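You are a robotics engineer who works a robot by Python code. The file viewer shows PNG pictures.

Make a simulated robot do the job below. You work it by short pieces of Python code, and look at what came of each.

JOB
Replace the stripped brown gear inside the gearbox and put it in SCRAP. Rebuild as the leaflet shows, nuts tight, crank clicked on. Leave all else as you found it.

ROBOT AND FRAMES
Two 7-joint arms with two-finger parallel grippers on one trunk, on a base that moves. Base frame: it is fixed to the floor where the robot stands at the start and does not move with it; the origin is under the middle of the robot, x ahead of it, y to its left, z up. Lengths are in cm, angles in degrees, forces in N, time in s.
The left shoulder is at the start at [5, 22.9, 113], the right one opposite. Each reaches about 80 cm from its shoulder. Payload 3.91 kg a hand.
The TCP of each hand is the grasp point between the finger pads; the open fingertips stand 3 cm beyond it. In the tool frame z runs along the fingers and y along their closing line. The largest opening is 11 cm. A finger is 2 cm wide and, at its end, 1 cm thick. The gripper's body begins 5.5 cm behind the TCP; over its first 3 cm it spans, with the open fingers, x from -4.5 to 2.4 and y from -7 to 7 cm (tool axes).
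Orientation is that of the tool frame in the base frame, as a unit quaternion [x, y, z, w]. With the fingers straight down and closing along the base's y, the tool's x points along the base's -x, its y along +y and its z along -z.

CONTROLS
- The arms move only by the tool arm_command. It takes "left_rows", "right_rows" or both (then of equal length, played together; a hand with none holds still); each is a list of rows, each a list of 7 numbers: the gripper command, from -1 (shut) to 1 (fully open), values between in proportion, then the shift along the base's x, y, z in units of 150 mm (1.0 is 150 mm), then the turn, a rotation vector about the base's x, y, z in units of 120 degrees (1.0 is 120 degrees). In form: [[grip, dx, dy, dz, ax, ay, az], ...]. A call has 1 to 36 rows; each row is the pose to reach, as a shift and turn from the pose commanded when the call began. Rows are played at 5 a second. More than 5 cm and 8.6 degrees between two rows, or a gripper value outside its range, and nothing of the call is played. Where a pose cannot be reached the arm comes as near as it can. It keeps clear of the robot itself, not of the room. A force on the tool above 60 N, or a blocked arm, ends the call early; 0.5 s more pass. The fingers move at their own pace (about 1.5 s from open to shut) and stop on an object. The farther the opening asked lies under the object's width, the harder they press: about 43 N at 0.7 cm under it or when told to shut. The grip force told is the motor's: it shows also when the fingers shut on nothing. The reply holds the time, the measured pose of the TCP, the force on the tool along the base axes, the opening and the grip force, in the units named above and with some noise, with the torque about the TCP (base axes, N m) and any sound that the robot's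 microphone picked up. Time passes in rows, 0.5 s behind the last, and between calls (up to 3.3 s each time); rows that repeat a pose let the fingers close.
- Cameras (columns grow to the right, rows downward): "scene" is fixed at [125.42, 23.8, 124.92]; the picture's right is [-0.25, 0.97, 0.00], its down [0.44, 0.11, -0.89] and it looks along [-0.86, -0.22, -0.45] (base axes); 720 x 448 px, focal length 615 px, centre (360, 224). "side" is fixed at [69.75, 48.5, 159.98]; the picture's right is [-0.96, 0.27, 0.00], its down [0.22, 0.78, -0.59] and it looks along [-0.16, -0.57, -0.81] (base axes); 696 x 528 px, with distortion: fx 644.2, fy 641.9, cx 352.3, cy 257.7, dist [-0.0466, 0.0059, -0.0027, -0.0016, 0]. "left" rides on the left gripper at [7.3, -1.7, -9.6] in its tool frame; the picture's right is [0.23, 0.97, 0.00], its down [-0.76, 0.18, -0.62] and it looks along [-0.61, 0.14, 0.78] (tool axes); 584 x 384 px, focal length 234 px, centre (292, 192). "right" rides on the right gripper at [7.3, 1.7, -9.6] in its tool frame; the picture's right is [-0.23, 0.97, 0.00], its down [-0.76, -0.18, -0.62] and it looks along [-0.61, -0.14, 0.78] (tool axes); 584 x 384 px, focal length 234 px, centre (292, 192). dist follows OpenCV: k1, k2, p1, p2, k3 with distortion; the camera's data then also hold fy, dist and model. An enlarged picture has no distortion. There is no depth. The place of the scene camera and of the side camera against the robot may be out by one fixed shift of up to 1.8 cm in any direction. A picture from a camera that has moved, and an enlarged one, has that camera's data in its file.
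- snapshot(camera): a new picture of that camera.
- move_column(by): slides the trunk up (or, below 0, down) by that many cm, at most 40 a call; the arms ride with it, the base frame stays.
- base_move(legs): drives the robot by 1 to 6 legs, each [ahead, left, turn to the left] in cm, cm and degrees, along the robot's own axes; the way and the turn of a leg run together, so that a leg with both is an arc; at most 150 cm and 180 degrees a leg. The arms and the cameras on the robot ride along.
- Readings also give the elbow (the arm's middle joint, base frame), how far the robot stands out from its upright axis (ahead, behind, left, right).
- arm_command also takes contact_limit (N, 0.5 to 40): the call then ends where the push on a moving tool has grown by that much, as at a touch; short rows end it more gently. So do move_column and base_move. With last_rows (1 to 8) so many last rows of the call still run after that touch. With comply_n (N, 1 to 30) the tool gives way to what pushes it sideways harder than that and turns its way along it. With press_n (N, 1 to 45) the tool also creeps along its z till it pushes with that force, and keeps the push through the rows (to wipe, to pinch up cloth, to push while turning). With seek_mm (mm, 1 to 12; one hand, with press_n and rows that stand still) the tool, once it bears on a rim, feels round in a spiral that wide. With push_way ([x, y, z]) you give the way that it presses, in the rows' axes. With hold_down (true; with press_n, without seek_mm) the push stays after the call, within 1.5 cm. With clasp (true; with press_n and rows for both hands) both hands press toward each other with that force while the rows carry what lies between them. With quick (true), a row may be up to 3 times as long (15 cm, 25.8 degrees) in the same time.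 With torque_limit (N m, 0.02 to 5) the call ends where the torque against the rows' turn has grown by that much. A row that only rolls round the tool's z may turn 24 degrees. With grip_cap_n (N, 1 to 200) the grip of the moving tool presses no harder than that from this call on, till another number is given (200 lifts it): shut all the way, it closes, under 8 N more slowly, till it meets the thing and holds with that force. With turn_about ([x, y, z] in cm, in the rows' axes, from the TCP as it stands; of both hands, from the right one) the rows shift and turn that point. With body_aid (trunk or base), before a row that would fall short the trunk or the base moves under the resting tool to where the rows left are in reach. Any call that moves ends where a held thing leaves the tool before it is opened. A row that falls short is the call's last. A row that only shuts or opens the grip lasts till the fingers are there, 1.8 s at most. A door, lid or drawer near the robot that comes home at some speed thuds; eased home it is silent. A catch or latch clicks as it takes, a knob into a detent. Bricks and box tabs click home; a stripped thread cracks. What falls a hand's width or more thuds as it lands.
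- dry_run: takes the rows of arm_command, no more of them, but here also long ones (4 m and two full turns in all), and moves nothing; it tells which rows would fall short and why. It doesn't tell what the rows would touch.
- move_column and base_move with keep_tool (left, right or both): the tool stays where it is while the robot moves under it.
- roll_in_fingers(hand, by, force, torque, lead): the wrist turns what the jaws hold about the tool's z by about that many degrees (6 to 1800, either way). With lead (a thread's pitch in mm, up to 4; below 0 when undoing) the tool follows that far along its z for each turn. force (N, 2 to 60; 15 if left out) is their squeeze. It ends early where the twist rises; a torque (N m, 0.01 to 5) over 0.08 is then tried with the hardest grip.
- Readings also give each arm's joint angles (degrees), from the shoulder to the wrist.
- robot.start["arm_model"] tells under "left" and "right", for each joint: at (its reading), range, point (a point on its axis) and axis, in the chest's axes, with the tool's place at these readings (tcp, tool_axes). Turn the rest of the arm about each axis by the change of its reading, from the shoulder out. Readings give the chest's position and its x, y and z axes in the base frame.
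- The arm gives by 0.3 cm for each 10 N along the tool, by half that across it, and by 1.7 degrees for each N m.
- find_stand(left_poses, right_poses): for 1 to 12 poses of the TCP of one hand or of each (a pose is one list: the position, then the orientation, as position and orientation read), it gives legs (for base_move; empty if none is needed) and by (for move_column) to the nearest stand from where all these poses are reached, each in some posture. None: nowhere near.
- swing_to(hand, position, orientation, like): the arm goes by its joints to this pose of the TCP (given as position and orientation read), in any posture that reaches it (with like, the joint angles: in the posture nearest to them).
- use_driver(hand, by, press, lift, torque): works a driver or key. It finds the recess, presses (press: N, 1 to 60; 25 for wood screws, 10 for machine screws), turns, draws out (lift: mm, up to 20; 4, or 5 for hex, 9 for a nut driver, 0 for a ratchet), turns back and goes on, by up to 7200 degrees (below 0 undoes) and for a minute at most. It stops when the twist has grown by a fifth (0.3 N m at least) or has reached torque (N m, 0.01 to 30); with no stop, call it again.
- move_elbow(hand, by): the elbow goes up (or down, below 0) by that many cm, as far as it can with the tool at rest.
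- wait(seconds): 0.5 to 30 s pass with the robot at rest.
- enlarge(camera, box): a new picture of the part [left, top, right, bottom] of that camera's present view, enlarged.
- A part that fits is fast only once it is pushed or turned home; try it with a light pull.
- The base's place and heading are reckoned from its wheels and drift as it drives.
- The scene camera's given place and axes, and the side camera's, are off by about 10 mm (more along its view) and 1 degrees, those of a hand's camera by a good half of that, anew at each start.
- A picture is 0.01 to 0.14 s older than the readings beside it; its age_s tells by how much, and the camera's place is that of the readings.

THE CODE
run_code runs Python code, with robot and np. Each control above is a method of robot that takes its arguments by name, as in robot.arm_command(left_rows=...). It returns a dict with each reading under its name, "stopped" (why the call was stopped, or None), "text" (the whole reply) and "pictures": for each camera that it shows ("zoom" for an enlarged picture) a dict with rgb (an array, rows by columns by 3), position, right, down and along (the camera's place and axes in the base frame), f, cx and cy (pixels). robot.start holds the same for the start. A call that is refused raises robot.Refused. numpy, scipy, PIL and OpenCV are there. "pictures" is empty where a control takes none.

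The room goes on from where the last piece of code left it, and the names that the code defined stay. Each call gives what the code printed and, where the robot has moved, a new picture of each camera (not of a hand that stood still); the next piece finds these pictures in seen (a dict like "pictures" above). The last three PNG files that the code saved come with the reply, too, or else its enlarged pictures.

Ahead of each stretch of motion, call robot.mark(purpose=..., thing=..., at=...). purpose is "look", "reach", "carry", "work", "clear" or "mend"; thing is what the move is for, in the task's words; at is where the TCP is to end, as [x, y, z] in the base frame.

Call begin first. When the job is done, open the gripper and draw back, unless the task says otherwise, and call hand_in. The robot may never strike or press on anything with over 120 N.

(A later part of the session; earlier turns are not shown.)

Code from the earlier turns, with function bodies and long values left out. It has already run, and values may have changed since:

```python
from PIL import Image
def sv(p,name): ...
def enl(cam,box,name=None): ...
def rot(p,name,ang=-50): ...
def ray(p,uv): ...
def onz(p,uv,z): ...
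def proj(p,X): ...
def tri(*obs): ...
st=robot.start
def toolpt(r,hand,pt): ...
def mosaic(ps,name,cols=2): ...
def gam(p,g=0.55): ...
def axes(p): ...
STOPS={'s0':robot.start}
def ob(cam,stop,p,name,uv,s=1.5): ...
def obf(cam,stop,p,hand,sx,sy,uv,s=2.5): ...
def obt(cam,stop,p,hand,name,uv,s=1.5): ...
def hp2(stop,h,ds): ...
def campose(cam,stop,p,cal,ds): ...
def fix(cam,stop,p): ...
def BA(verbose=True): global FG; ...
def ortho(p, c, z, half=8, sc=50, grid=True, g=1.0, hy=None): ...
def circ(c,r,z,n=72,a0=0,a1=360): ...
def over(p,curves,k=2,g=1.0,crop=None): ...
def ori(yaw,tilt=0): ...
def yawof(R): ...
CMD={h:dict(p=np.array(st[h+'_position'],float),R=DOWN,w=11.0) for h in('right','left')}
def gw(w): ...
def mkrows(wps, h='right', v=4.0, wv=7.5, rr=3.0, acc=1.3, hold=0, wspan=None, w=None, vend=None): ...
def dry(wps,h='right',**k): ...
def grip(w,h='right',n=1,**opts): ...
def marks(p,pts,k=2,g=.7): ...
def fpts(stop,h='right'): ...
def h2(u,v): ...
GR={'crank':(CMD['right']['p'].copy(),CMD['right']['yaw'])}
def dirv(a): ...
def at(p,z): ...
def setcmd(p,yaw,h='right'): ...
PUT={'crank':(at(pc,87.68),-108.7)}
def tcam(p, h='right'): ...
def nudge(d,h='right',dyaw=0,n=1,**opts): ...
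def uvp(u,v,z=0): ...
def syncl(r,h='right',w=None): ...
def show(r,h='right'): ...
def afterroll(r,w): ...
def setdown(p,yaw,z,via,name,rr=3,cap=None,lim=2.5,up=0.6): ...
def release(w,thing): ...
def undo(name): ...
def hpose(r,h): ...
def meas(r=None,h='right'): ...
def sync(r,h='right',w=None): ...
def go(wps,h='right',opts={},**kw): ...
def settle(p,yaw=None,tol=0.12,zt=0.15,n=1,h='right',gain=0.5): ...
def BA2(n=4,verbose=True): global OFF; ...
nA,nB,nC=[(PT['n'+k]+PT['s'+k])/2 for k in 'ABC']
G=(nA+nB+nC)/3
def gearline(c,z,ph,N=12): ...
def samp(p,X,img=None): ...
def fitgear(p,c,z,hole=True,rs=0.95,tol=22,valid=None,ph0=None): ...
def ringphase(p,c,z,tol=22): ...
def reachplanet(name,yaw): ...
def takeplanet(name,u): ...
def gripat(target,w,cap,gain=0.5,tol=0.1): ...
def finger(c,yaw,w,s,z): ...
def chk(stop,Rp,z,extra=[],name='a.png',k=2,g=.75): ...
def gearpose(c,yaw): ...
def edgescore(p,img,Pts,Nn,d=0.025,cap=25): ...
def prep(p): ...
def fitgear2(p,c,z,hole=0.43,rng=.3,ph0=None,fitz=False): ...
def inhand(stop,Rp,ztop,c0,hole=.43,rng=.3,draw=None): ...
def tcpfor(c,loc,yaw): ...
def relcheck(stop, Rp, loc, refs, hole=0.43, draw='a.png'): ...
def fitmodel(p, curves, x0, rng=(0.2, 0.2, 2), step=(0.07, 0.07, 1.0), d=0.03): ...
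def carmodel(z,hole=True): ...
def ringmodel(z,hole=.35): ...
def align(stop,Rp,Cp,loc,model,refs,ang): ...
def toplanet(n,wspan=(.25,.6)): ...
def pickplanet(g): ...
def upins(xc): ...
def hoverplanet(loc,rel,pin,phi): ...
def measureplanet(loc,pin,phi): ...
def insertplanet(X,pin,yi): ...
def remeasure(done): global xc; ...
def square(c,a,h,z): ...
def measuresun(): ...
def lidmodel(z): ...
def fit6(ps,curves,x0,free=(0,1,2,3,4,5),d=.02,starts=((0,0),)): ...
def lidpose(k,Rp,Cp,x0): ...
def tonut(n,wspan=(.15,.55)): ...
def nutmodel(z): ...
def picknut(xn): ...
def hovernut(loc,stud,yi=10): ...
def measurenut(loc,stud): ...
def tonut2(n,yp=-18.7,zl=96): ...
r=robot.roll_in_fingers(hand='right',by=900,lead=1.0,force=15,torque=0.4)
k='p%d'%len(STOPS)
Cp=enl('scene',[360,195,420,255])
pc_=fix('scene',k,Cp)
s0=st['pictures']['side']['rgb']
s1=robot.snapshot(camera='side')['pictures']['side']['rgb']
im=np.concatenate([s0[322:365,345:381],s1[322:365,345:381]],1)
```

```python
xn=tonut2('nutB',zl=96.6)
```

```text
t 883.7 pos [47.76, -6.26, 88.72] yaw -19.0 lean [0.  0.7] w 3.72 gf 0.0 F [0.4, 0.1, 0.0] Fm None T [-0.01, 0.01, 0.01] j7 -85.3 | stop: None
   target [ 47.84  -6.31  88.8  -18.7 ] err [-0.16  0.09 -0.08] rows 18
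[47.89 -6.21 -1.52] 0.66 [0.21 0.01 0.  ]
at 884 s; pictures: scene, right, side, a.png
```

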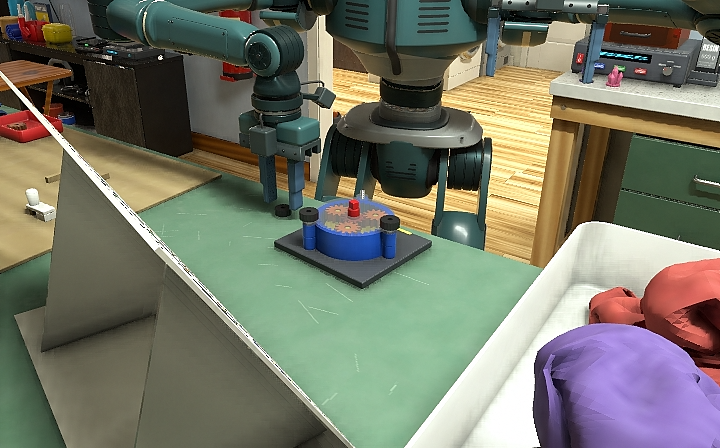

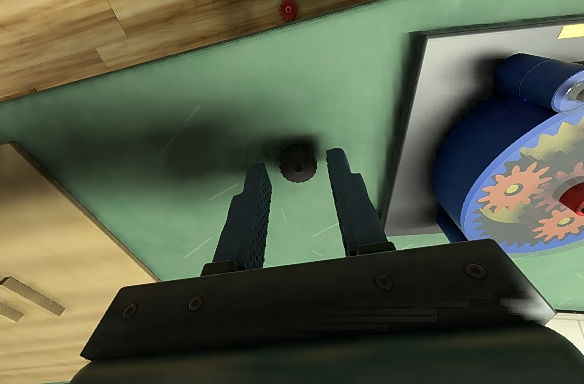

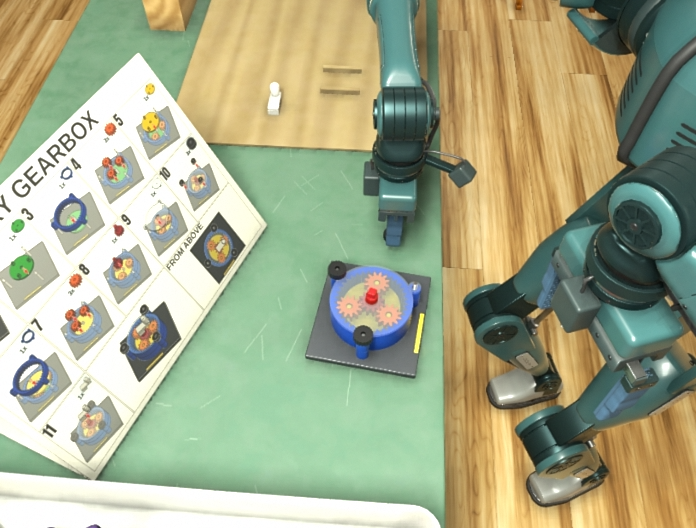

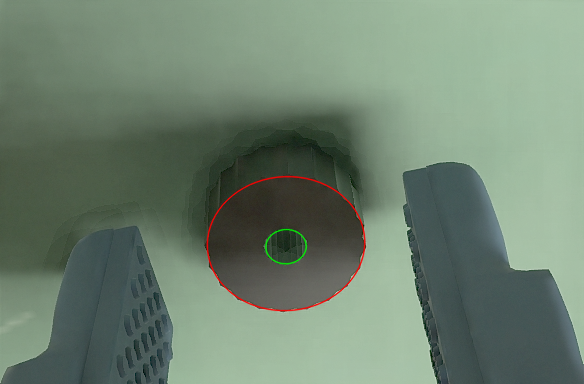

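```python
Rp=enl('right',[258,0,318,40],'a.png')
p=seen['right'];d=np.array(p['along'])+np.array(p['right'])*(288-292)/234+np.array(p['down'])*(10-192)/234
print(p['position'],d,[np.array(p['position'])+d*(z-p['position'][2])/d[2] for z in (84,40,0)])
```

```text
[41.5  -2.41 98.36] [ 0.   -0.   -1.27] [array([41.53, -2.45, 84.  ]), array([41.62, -2.59, 40.  ]), array([41.69, -2.71,  0.  ])]
at 884 s; pictures: a.png
```

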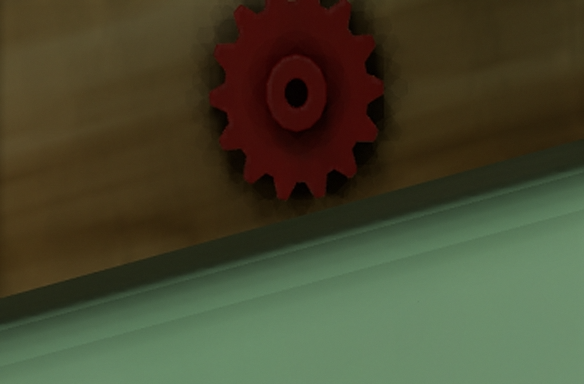

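```python
ims=[]
for cam in ('right','left'):
    p=st['pictures'][cam];X=np.array([41.7,-2.7,0.5])-np.array(p['position'])
    z=X@np.array(p['along']);u=p['cx']+p['f']*(X@np.array(p['right']))/z;v=p['cy']+p['f']*(X@np.array(p['down']))/z
    print(cam,u,v,z);u=int(u);v=int(v)
    ims.append(np.array(Image.fromarray(p['rgb']).crop((u-40,v-40,u+40,v+40)).resize((480,480),Image.BICUBIC)))
Image.fromarray(np.concatenate(ims,1)).save('a.png')
Image.fromarray(np.concatenate([st['pictures']['right']['rgb'],st['pictures']['left']['rgb']],1)).save('b.png')
```

```text
right 313.03487511071063 45.876676181792334 99.158263
left 226.9242667081237 31.5297184672082 97.12865
at 884 s; pictures: a.png, b.png
```

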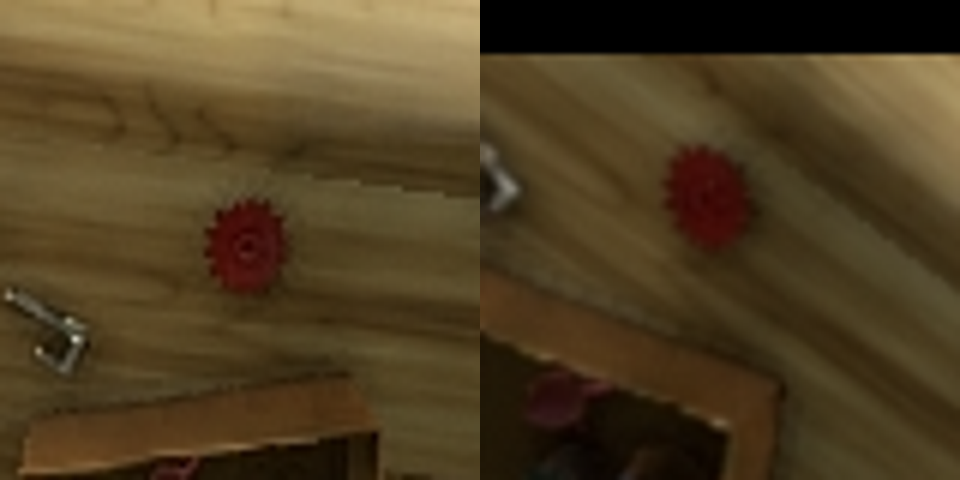

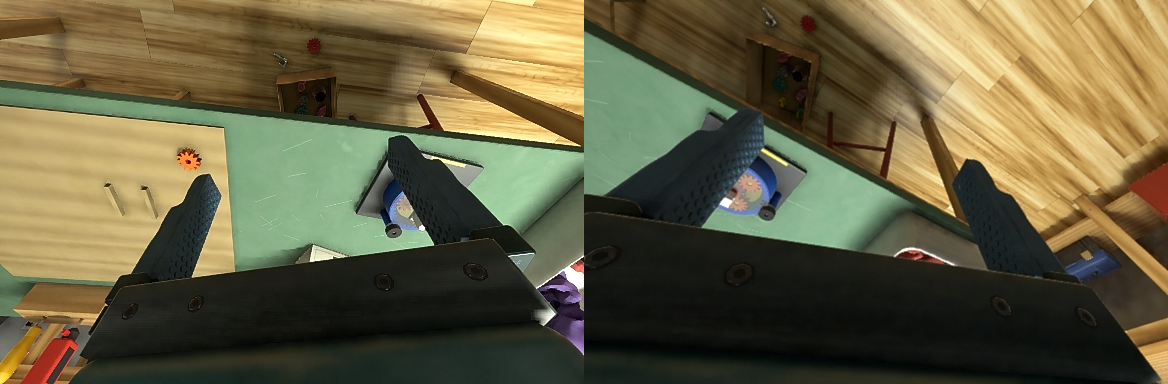

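```python
robot.mark(purpose='reach',thing='nut',at=at(xn,87.3).tolist())
loc=picknut(xn)
tp=tcpfor(nB,loc,10);c=CMD['right']['p'].copy()
wps=[(at(c,94.8),-18.7),(at(tp,96),10),(at(tp,93.75),10)]
rows,_,_=mkrows(wps,rr=[2.5,1.3],vend=.5,hold=2)
d=robot.dry_run(right_rows=rows);print(d['text'])
assert 'every row is in reach' in d['text']
robot.mark(purpose='carry',thing='nut',at=at(tp,92.85).tolist())
r=go(wps,rr=[2.5,1.3],vend=.5,hold=2)
X=measurenut(loc,nB)
```

```text
t 884.8 pos [47.81, -6.35, 87.47] yaw -19.0 lean [0.  0.7] w 3.72 gf 0.0 F [-1.5, -0.1, -0.1] Fm None T [0.01, -0.02, 0.0] j7 -85.5 | stop: None
   target [ 47.89  -6.27  87.3  -18.7 ] err [-0.16 -0.04  0.17] rows 4
t 886.0 pos [47.95, -6.21, 87.35] yaw -19.0 lean [0.  0.7] w 2.4 gf 15.7 F [0.0, 0.0, 0.4] Fm [0.0, 0.1, 0.13] T [0.0, 0.0, -0.03] j7 -85.6 | stop: None
in hand [-0.03 -0.02  2.11] 0.63
every row is in reach
t 888.7 pos [48.94, 6.02, 93.62] yaw 9.9 lean [-0.62  0.52] w 2.4 gf 16.7 F [-0.5, 0.0, 0.0] Fm [-0.2, -0.09, -0.06] T [-0.02, -0.01, 0.03] j7 -108.3 | stop: None
   target [48.83  5.96 93.75 10.  ] err [ 0.03  0.1  -0.13] rows 13
ref [-0.26  0.05  0.  ] 0.26 hand [48.88  6.07 -0.15] 0.93 scene [49.11  6.08 -0.47] 0.24 
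 stereo [49.13  6.05 91.52] [0.03, 0.03] assumed z 91.51 OFF [0.27 0.09]
at 889 s; pictures: scene, right, side, a.png, b.png
```

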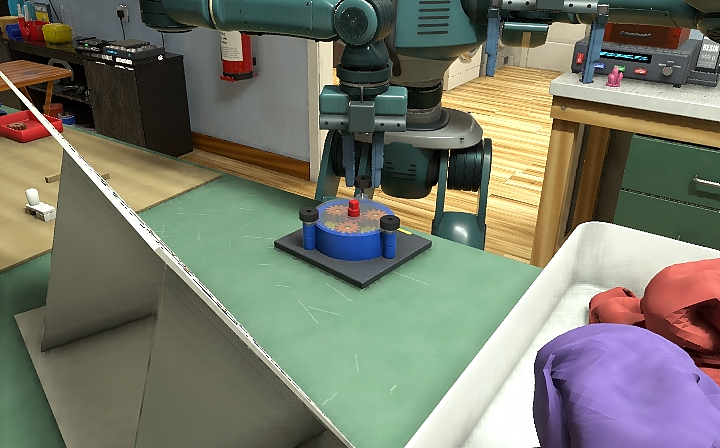

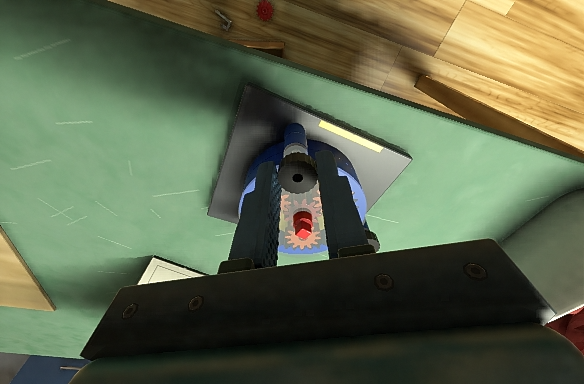

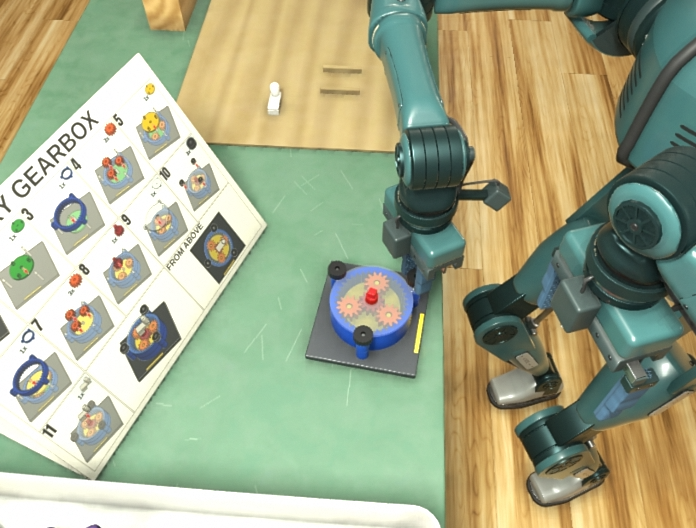

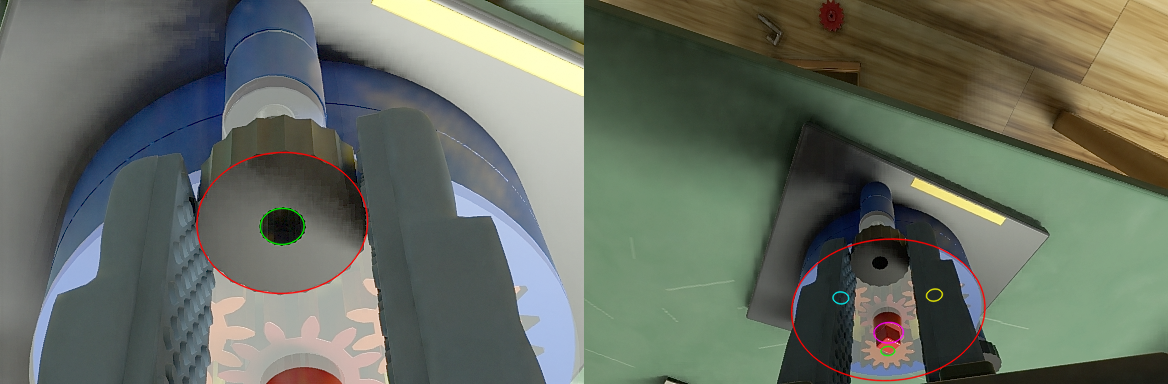

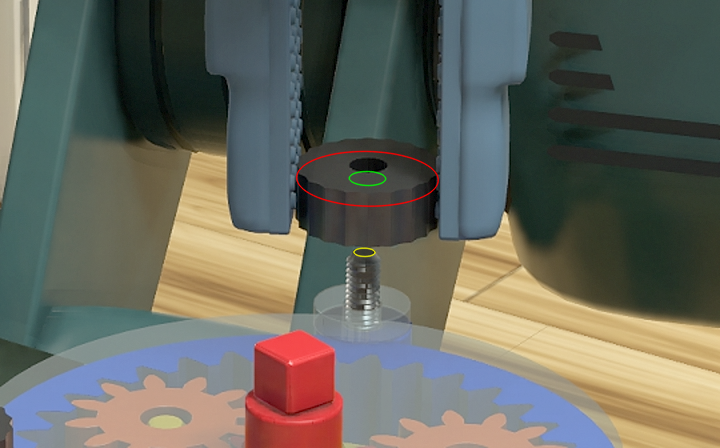

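```python
k=list(STOPS)[-1]
pc0=fix('scene',k,st['pictures']['scene']);u,v=proj(pc0,at(nB,90.5));u,v=int(u),int(v)
Cp=enl('scene',[u-45,v-28,u+45,v+28]);pc_=fix('scene',k,Cp)
Rp=enl('right',[250,110,350,200]);p=fix('right',k,Rp)
print(Rp['rgb'].shape)
xs=onz(pc_,(368,164.5),91.6);print('scene',xs)
x,s,cv=fitmodel(p,nutmodel(91.51),(48.88,6.07,0),rng=(.14,.14,0));print(x,s)
X,err=tri((p,proj(p,at(x,91.51))),(pc_,(368,164.5)));print(X,err,X-at(nB,0))
Image.fromarray(over(p,[circ(nB,.85,89.08),circ(nB,.85,88.68),circ(nB,.85,86.75),circ(nB,.33,89.08),circ(X,1.21,X[2])],k=2,g=.55)).save('a.png')
Image.fromarray(over(pc_,[circ(X,1.21,X[2]),circ(X,.31,X[2]),circ(nB,.18,90.02),circ(nB,.85,89.08)],k=1,g=.7)).save('b.png')
Sp=enl('side',[395,262,445,312],'c.png')
```

```text
(384, 584, 3)
scene [48.73  5.97 91.6 ]
[48.88  6.07 -0.14] 0.92
[48.81  6.03 91.63] [0.04, 0.04] [-0.05  0.07 91.63]
at 889 s; pictures: a.png, b.png, c.png
```

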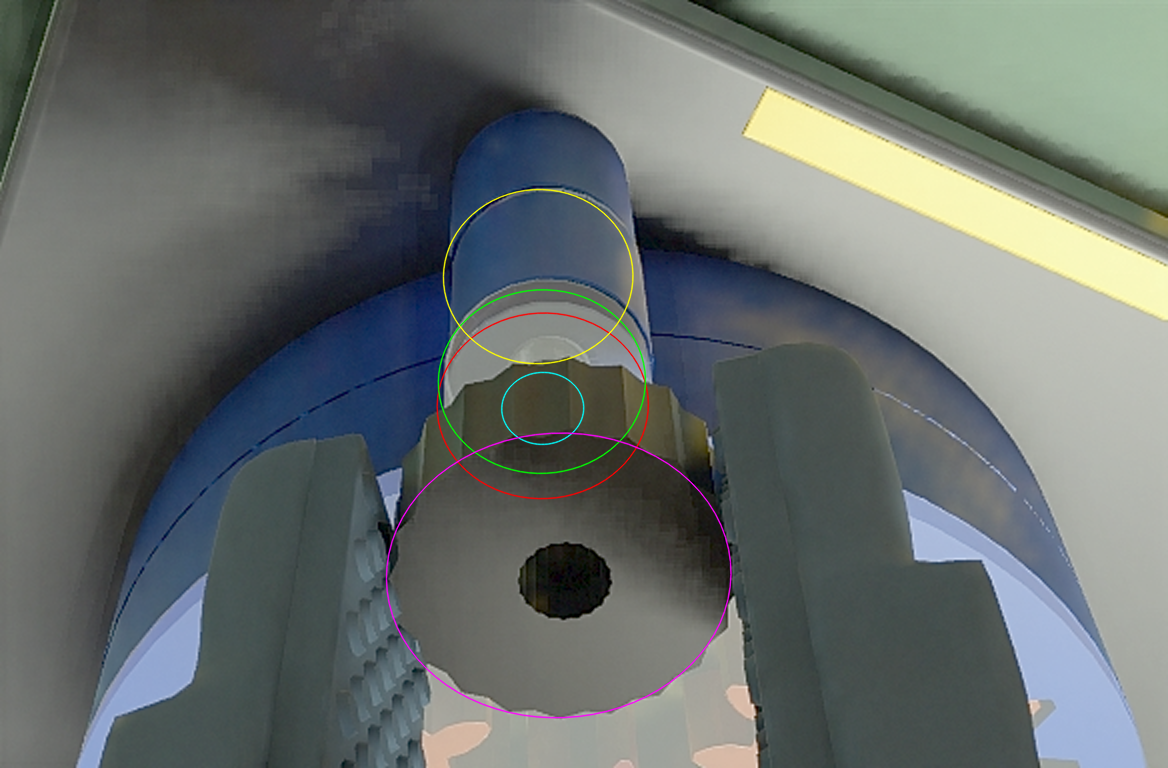

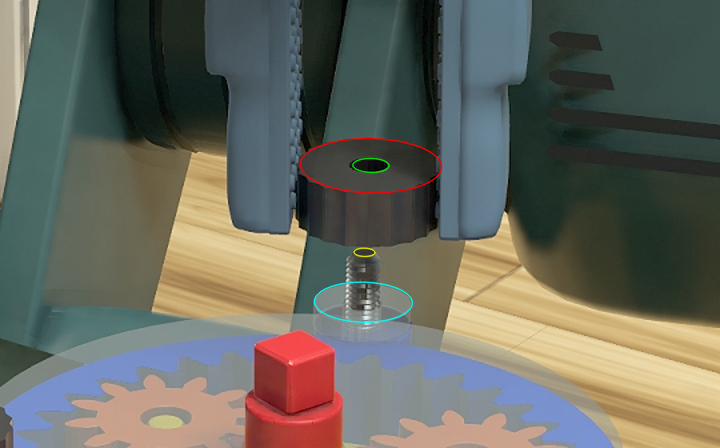

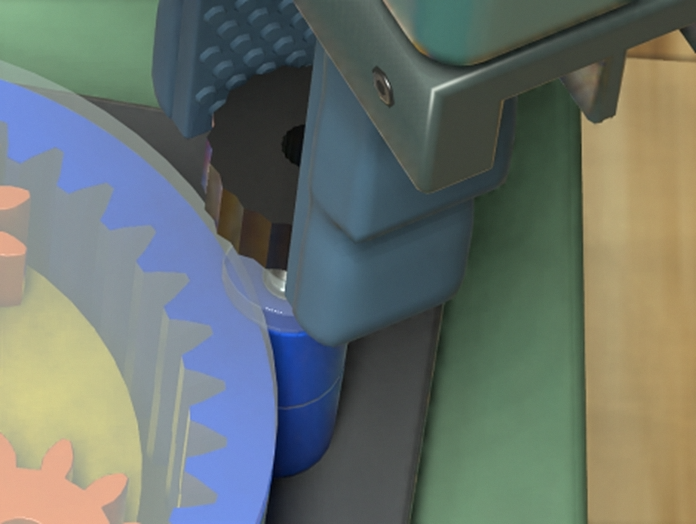

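```python
c=CMD['right']['p'].copy();t=c+np.array([-.02,-.03,0])
robot.mark(purpose='carry',thing='nut',at=at(t,92.85).tolist())
r=go([(at(t,92.62),10)],v=.25,acc=.25,vend=.15,opts=dict(contact_limit=3))
enl('right',[220,100,380,220],'a.png');enl('scene',[335,160,395,220],'b.png');print(CMD['right']['p'])
```

```text
t 890.3 pos [48.84, 5.81, 92.88] yaw 9.9 lean [-0.62  0.52] w 2.4 gf 16.0 F [0.4, 0.5, 0.8] Fm None T [-0.06, 0.02, 0.01] j7 -108.3 | stop: stopped in row 5 (right hand): the force on the tool changed by as much as was asked; the commanded pose now lies on the row's line, as far along as the tool got
   target [48.82  5.96 92.62 10.  ] err [-0.06 -0.11  0.26] rows 5
[48.82  5.97 92.88]
at 890 s; pictures: scene, right, side, a.png, b.png
```

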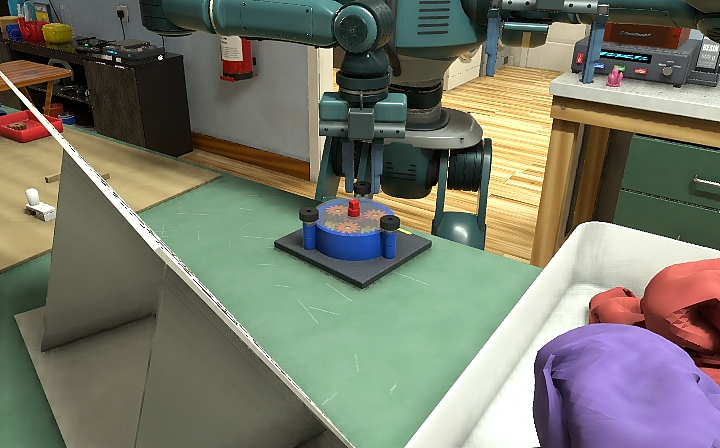

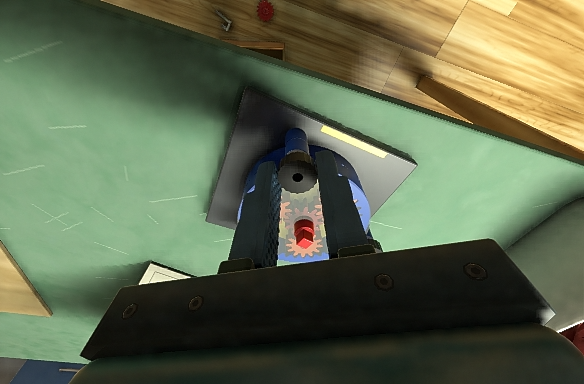

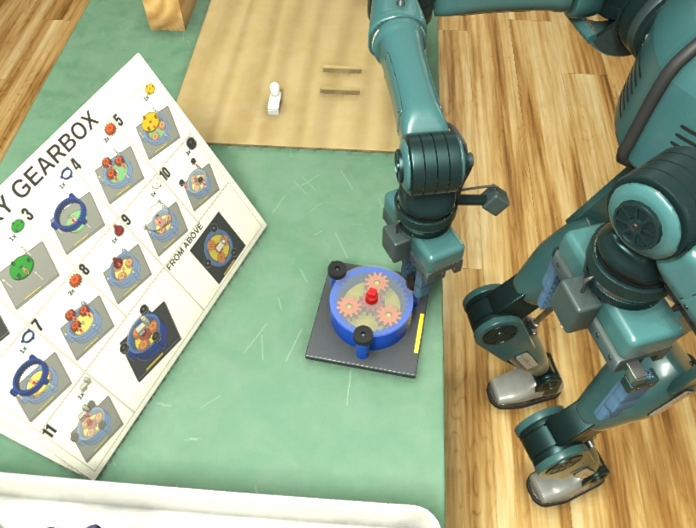

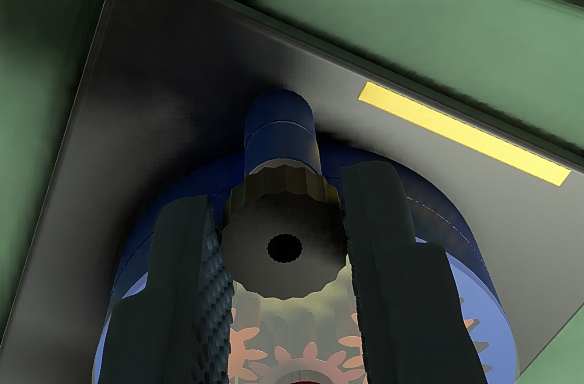

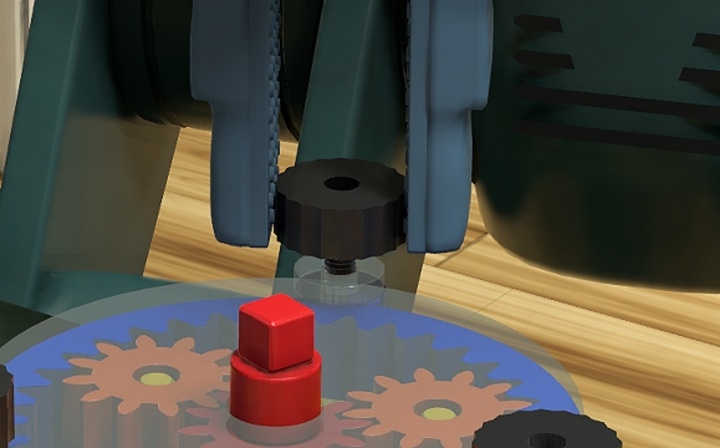

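```python
robot.mark(purpose='work',thing='nut',at=at(nB,92.35).tolist())
r=robot.roll_in_fingers(hand='right',by=1800,lead=1.0,force=15,torque=0.4);show(r);afterroll(r,r['right_width'])
print(CMD['right']['yaw'])
enl('right',[220,100,380,220],'a.png');enl('scene',[335,160,395,220],'b.png')
```

```text
t 951.6 pos [48.99, 5.93, 92.52] yaw 108.8 lean [-0.29  0.77] w 3.78 gf 0.1 F [-0.1, 0.0, 0.4] Fm [-0.4, 0.06, 0.04] T [-0.03, 0.03, 0.01] j7 152.6 | stop: None
   > fingers rolled: 1160.0
   > strokes: 7
-251.19506470576616
at 952 s; pictures: scene, right, side, a.png, b.png
```

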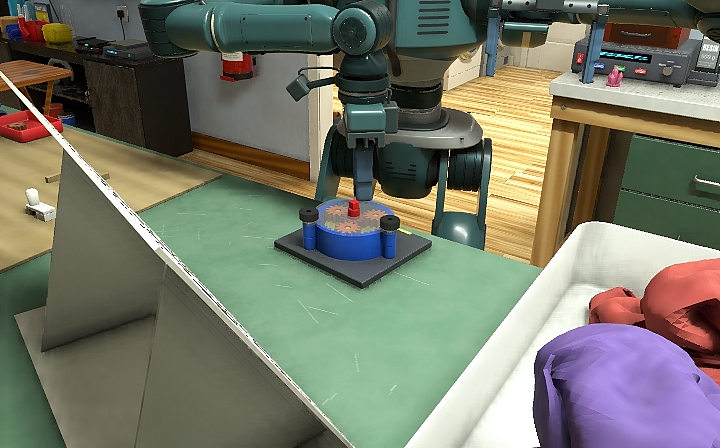

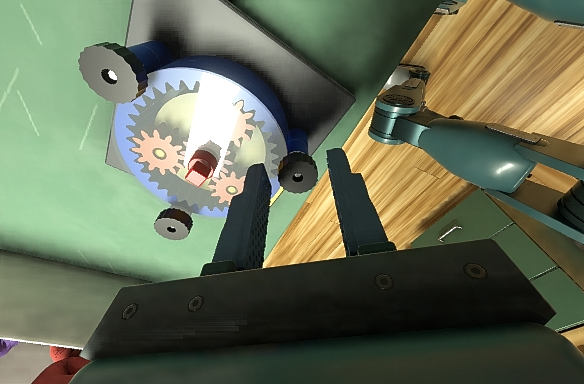

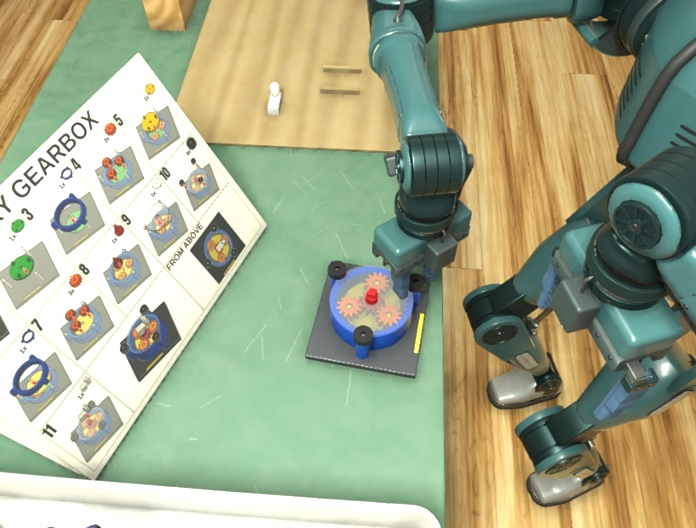

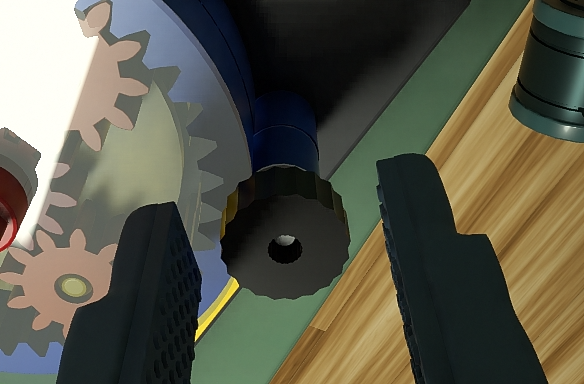

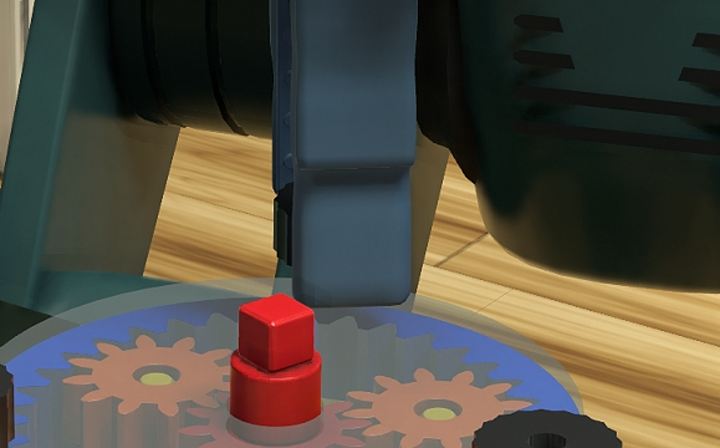

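```python
robot.mark(purpose='work',thing='nut',at=at(nB,92.3).tolist())
r=robot.roll_in_fingers(hand='right',by=900,lead=1.0,force=15,torque=0.4);show(r);afterroll(r,r['right_width'])
print(CMD['right']['yaw'])
enl('right',[220,100,380,220],'a.png');k='p%d'%len(STOPS);STOPS[k]=r
Cp=enl('scene',[335,160,395,220]);pc_=fix('scene',k,Cp)
Image.fromarray(over(pc_,[circ(nB,1.21,90.37),circ(nB,.31,90.37)],k=1,g=.7)).save('b.png')
enl('side',[395,262,445,312],'c.png')
```

```text
t 1012.8 pos [48.86, 6.11, 92.43] yaw -92.6 lean [-0.31  0.66] w 3.69 gf 0.0 F [0.0, 0.5, -0.1] Fm [-0.24, -0.03, 0.11] T [-0.02, -0.01, -0.01] j7 -5.7 | stop: it turns too hard, or the strokes slip, at about 0.36 N m
   > fingers rolled: 363.0
   > strokes: 7
-92.59096666576248
at 1013 s; pictures: scene, right, side, a.png, b.png, c.png
```

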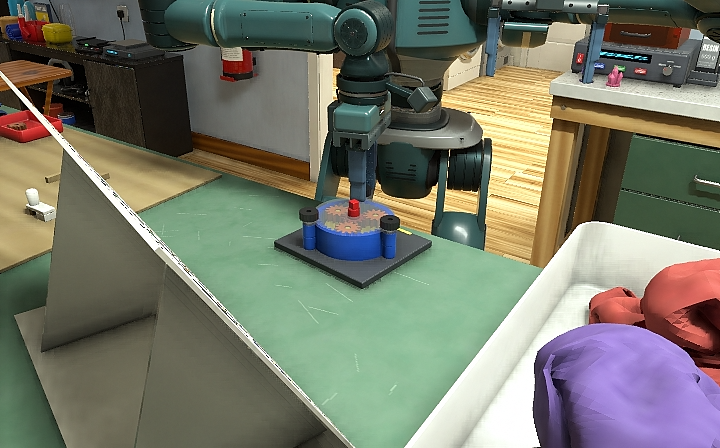

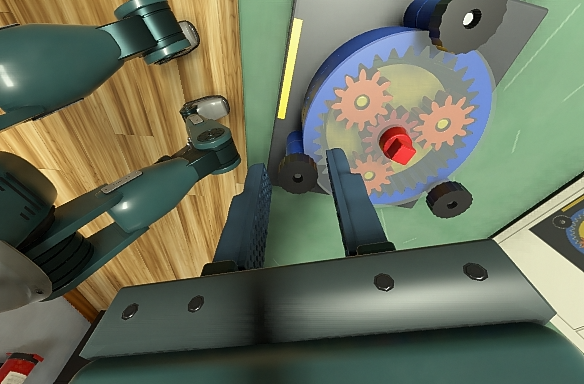

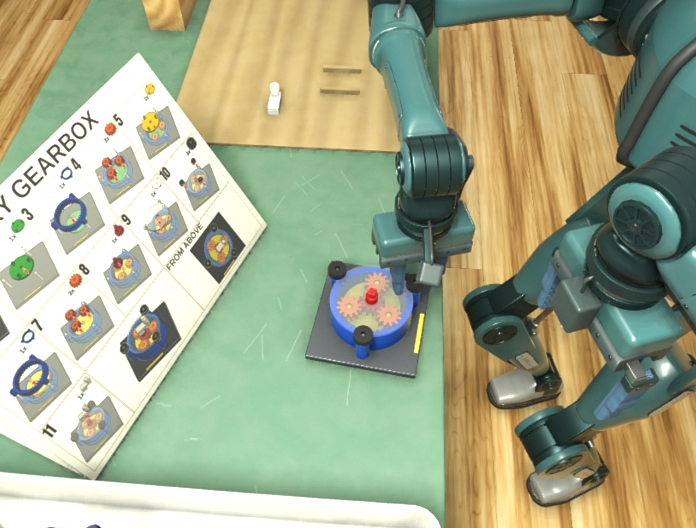

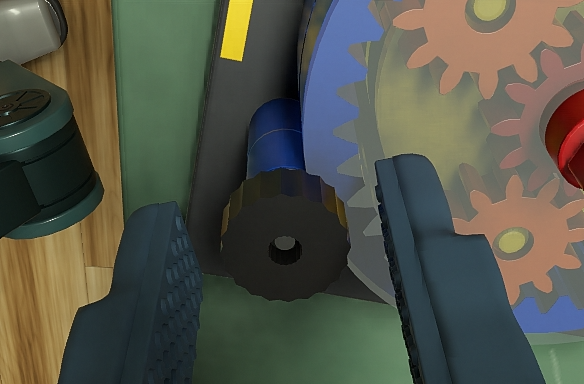

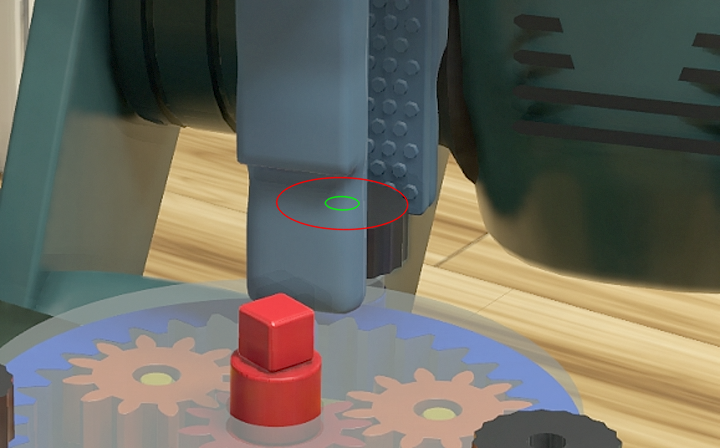

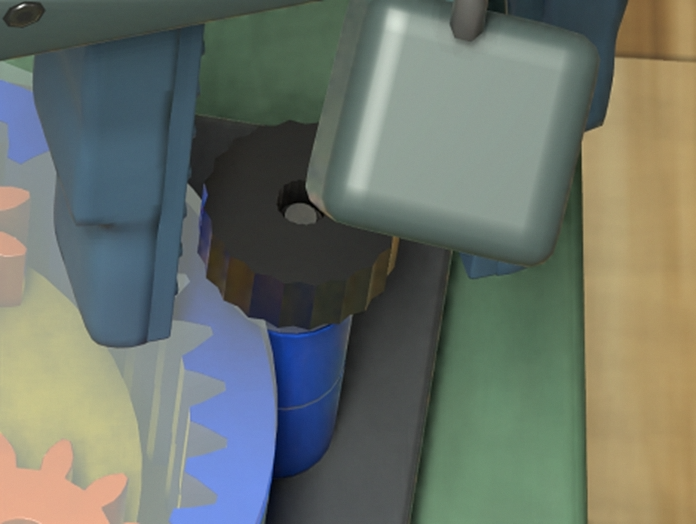

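```python
s0=st['pictures']['scene']['rgb'];s1=robot.snapshot(camera='scene')['pictures']['scene']['rgb']
im=np.concatenate([s0[178:235,295:405],s1[178:235,295:405]],0)
Image.fromarray(im).resize((110*9,114*9),Image.BICUBIC).save('a.png')
for x in (366,367,368):
    print(x,'\n',s0[182:199,x].mean(1).round(),'\n',s1[182:199,x].mean(1).round())
s0=st['pictures']['side']['rgb'];s1=robot.snapshot(camera='side')['pictures']['side']['rgb']
im=np.concatenate([s0[268:305,402:432],s1[268:305,402:432]],1)
Image.fromarray(im).resize((60*18,37*18),Image.BICUBIC).save('b.png')
k=list(STOPS)[-1]
Rp=enl('right',[360,110,440,180]);p=fix('right',k,Rp)
Image.fromarray(over(p,[square(G,-38.2,.5,90.95),circ(G,.8,89.95)],k=1,g=.8)).save('c.png')
```

```text
366 
 [174. 199.  65.  38.  54.  53.  54.  54.  47.  40.  42.  40.  39.  39.  23.  92. 108.] 
 [ 22.  32.  24.  22.  21.  20.  24.  23.  24.  10.  12.  12.  12.  12.   1.  99. 123.]
367 
 [200. 197. 145.  28.  51.  52.  52.  58.  46.  39.  40.  39.  38.  30.   5. 118.  87.] 
 [ 49.  44.  38.  34.  37.  37.  36.  39.  36.  32.  33.  32.  30.  27.  10. 118.  87.]
368 
 [204. 186. 169.  17.  47.  53.  53.  57.  32.  35.  36.  36.  32.   9. 135. 218. 165.] 
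 [12. 43. 65. 33. 35. 36. 37. 38. 26. 28. 28. 30. 27. 18. 34. 93. 63.]
at 1013 s; pictures: a.png, b.png, c.png
```

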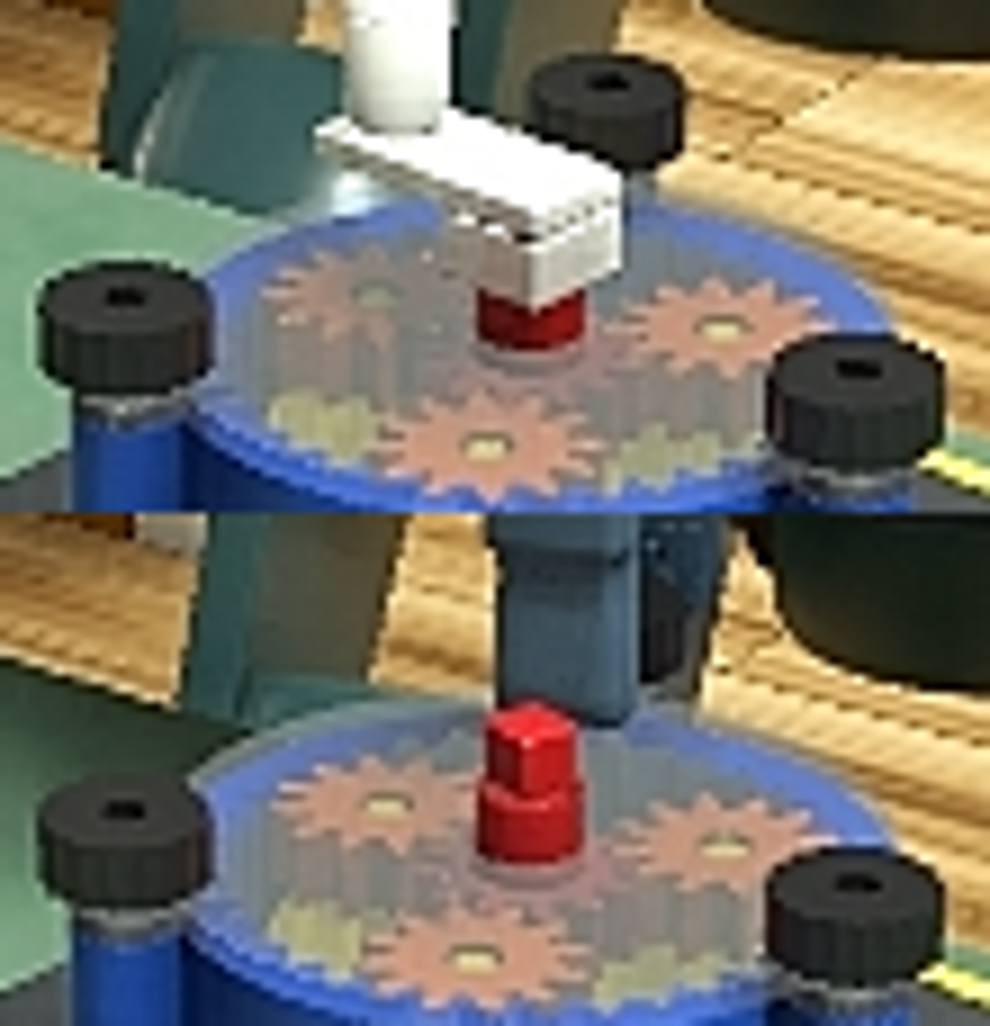

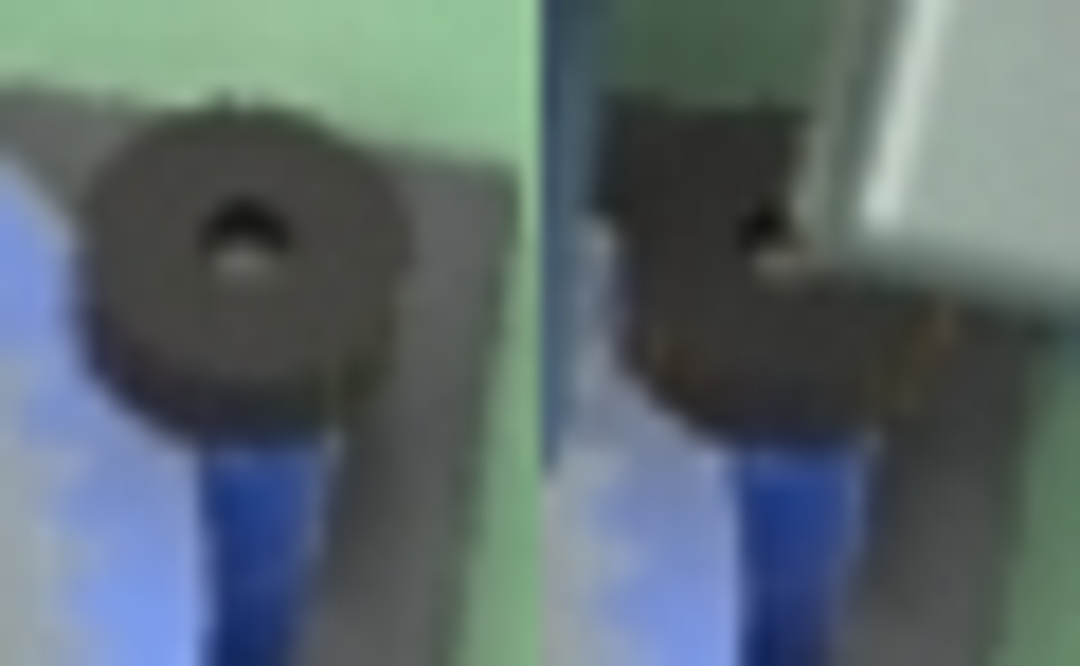

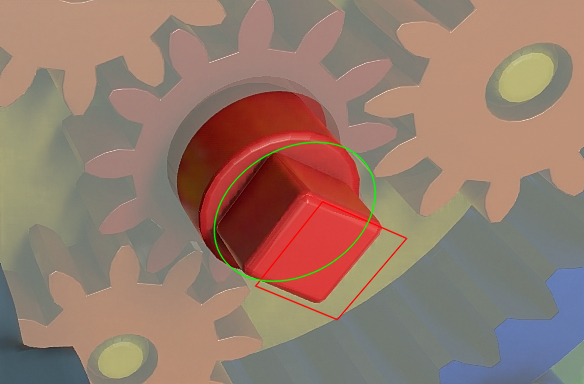

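```python
def sqang(P):
    P=np.array(P);c=P.mean(0);z=np.sum([np.exp(4j*np.arctan2(*(q-c)[1::-1])) for q in P]);a=np.degrees(np.angle(z))/4-45
    return c,(a+90)%90-90,np.linalg.norm(P-c,axis=1).mean()*2**.5
print(sqang([onz(p,q,90.95) for q in [(307,191),(383,226),(321,304),(243,274)]]))
Sp=enl('side',[358,282,386,310]);ps=fix('side',k,Sp)
Cp=enl('scene',[338,194,370,222]);pc_=fix('scene',k,Cp)
cv=[square(G,-38.2,.5,90.95),circ(G,.8,89.95)]
mosaic([over(ps,cv,k=1,g=.9)],'a.png');mosaic([over(pc_,cv,k=1,g=.9)],'b.png')
Sp2=enl('side',[250,72,300,122],'c.png')
print({k_:v for k_,v in PUT.items() if 'crank' in k_},{k_:v for k_,v in GR.items() if 'crank' in k_})
```

```text
(array([54.69,  6.48, 90.95]), np.float64(-37.54974974216332), np.float64(0.9351555321096412))
{'crank': (array([ 59.22, -37.67,  87.68]), -108.7)} {'crank': (array([54.85,  6.3 , 93.15]), np.float64(-116.8))}
at 1013 s; pictures: a.png, b.png, c.png
```

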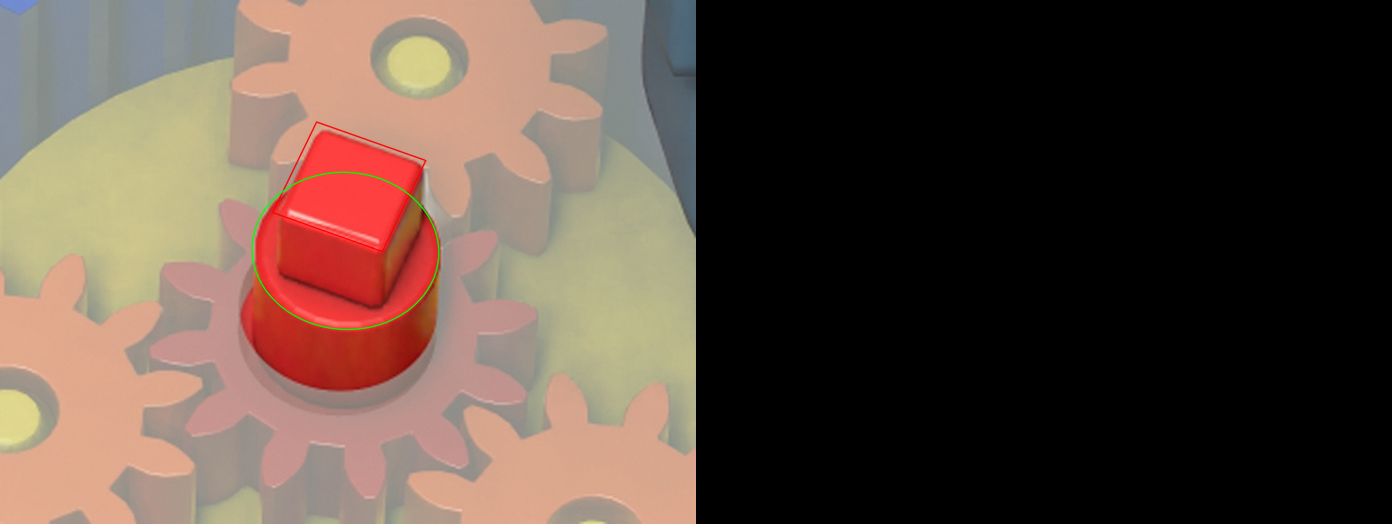

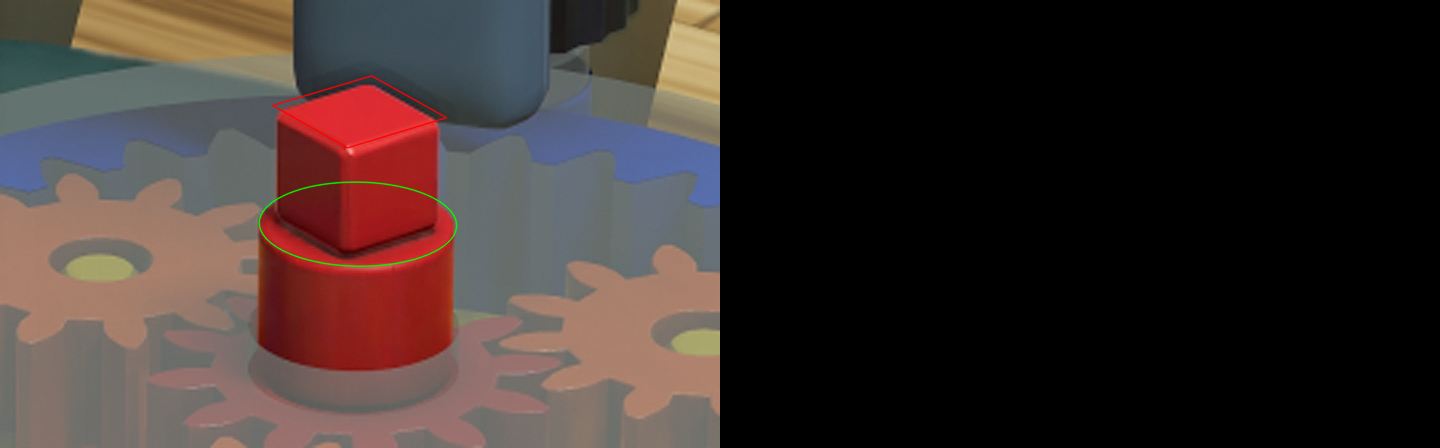

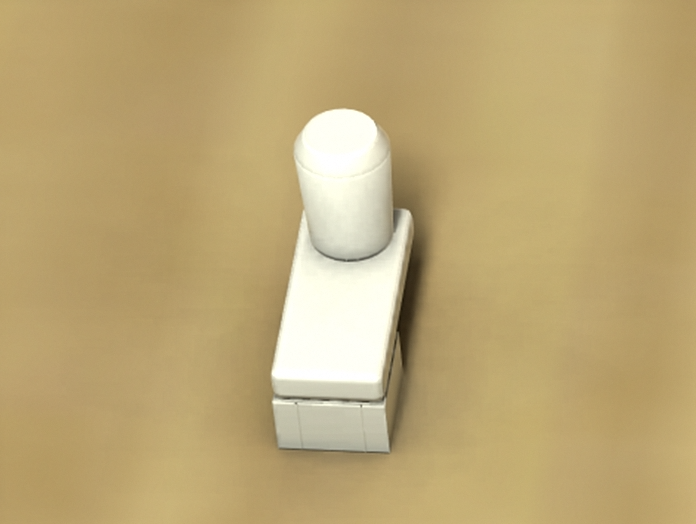

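```python
pk=PUT['crank'][0];y0=CMD['right']['yaw'];c=CMD['right']['p'].copy()
wps=[(at(c,97),y0),(at(pk,95.5),-108.7),(at(pk,89.6),-108.7)]
kw=dict(rr=[1.8,3.0],vend=.6,w=3.8,hold=1)
rows,_,_=mkrows(wps,**kw);d=robot.dry_run(right_rows=rows);print(len(rows),d['text']);assert 'every row is in reach' in d['text']
robot.mark(purpose='reach',thing='crank',at=pk.tolist())
r=go(wps,opts=dict(grip_cap_n=200),**kw)
k='p%d'%len(STOPS);STOPS[k]=r;Rp=enl('right',[230,110,370,230]);p=fix('right',k,Rp)
def crk(c,a,z,l0=.9,l1=4.0,h=.9):
    u=dirv(a);v=dirv(a+90);c=at(c,z)
    return np.array([c-u*l0-v*h,c-u*l0+v*h,c+u*l1+v*h,c+u*l1-v*h,c-u*l0-v*h])
Image.fromarray(over(p,[crk(pk,-108.7,85.97),square(pk,-108.7,.9,84.47)],k=2,g=1.0)).save('a.png')
```

```text
19 every row is in reach
t 1016.7 pos [59.33, -37.94, 89.58] yaw -108.6 lean [-0.08  0.51] w 3.69 gf 0.0 F [-1.0, -0.6, 0.5] Fm None T [0.04, 0.01, -0.01] j7 -55.8 | stop: None
   target [  59.22  -37.67   89.6  -108.7 ] err [ 0.03 -0.23 -0.02] rows 19
at 1017 s; pictures: scene, right, side, a.png
```

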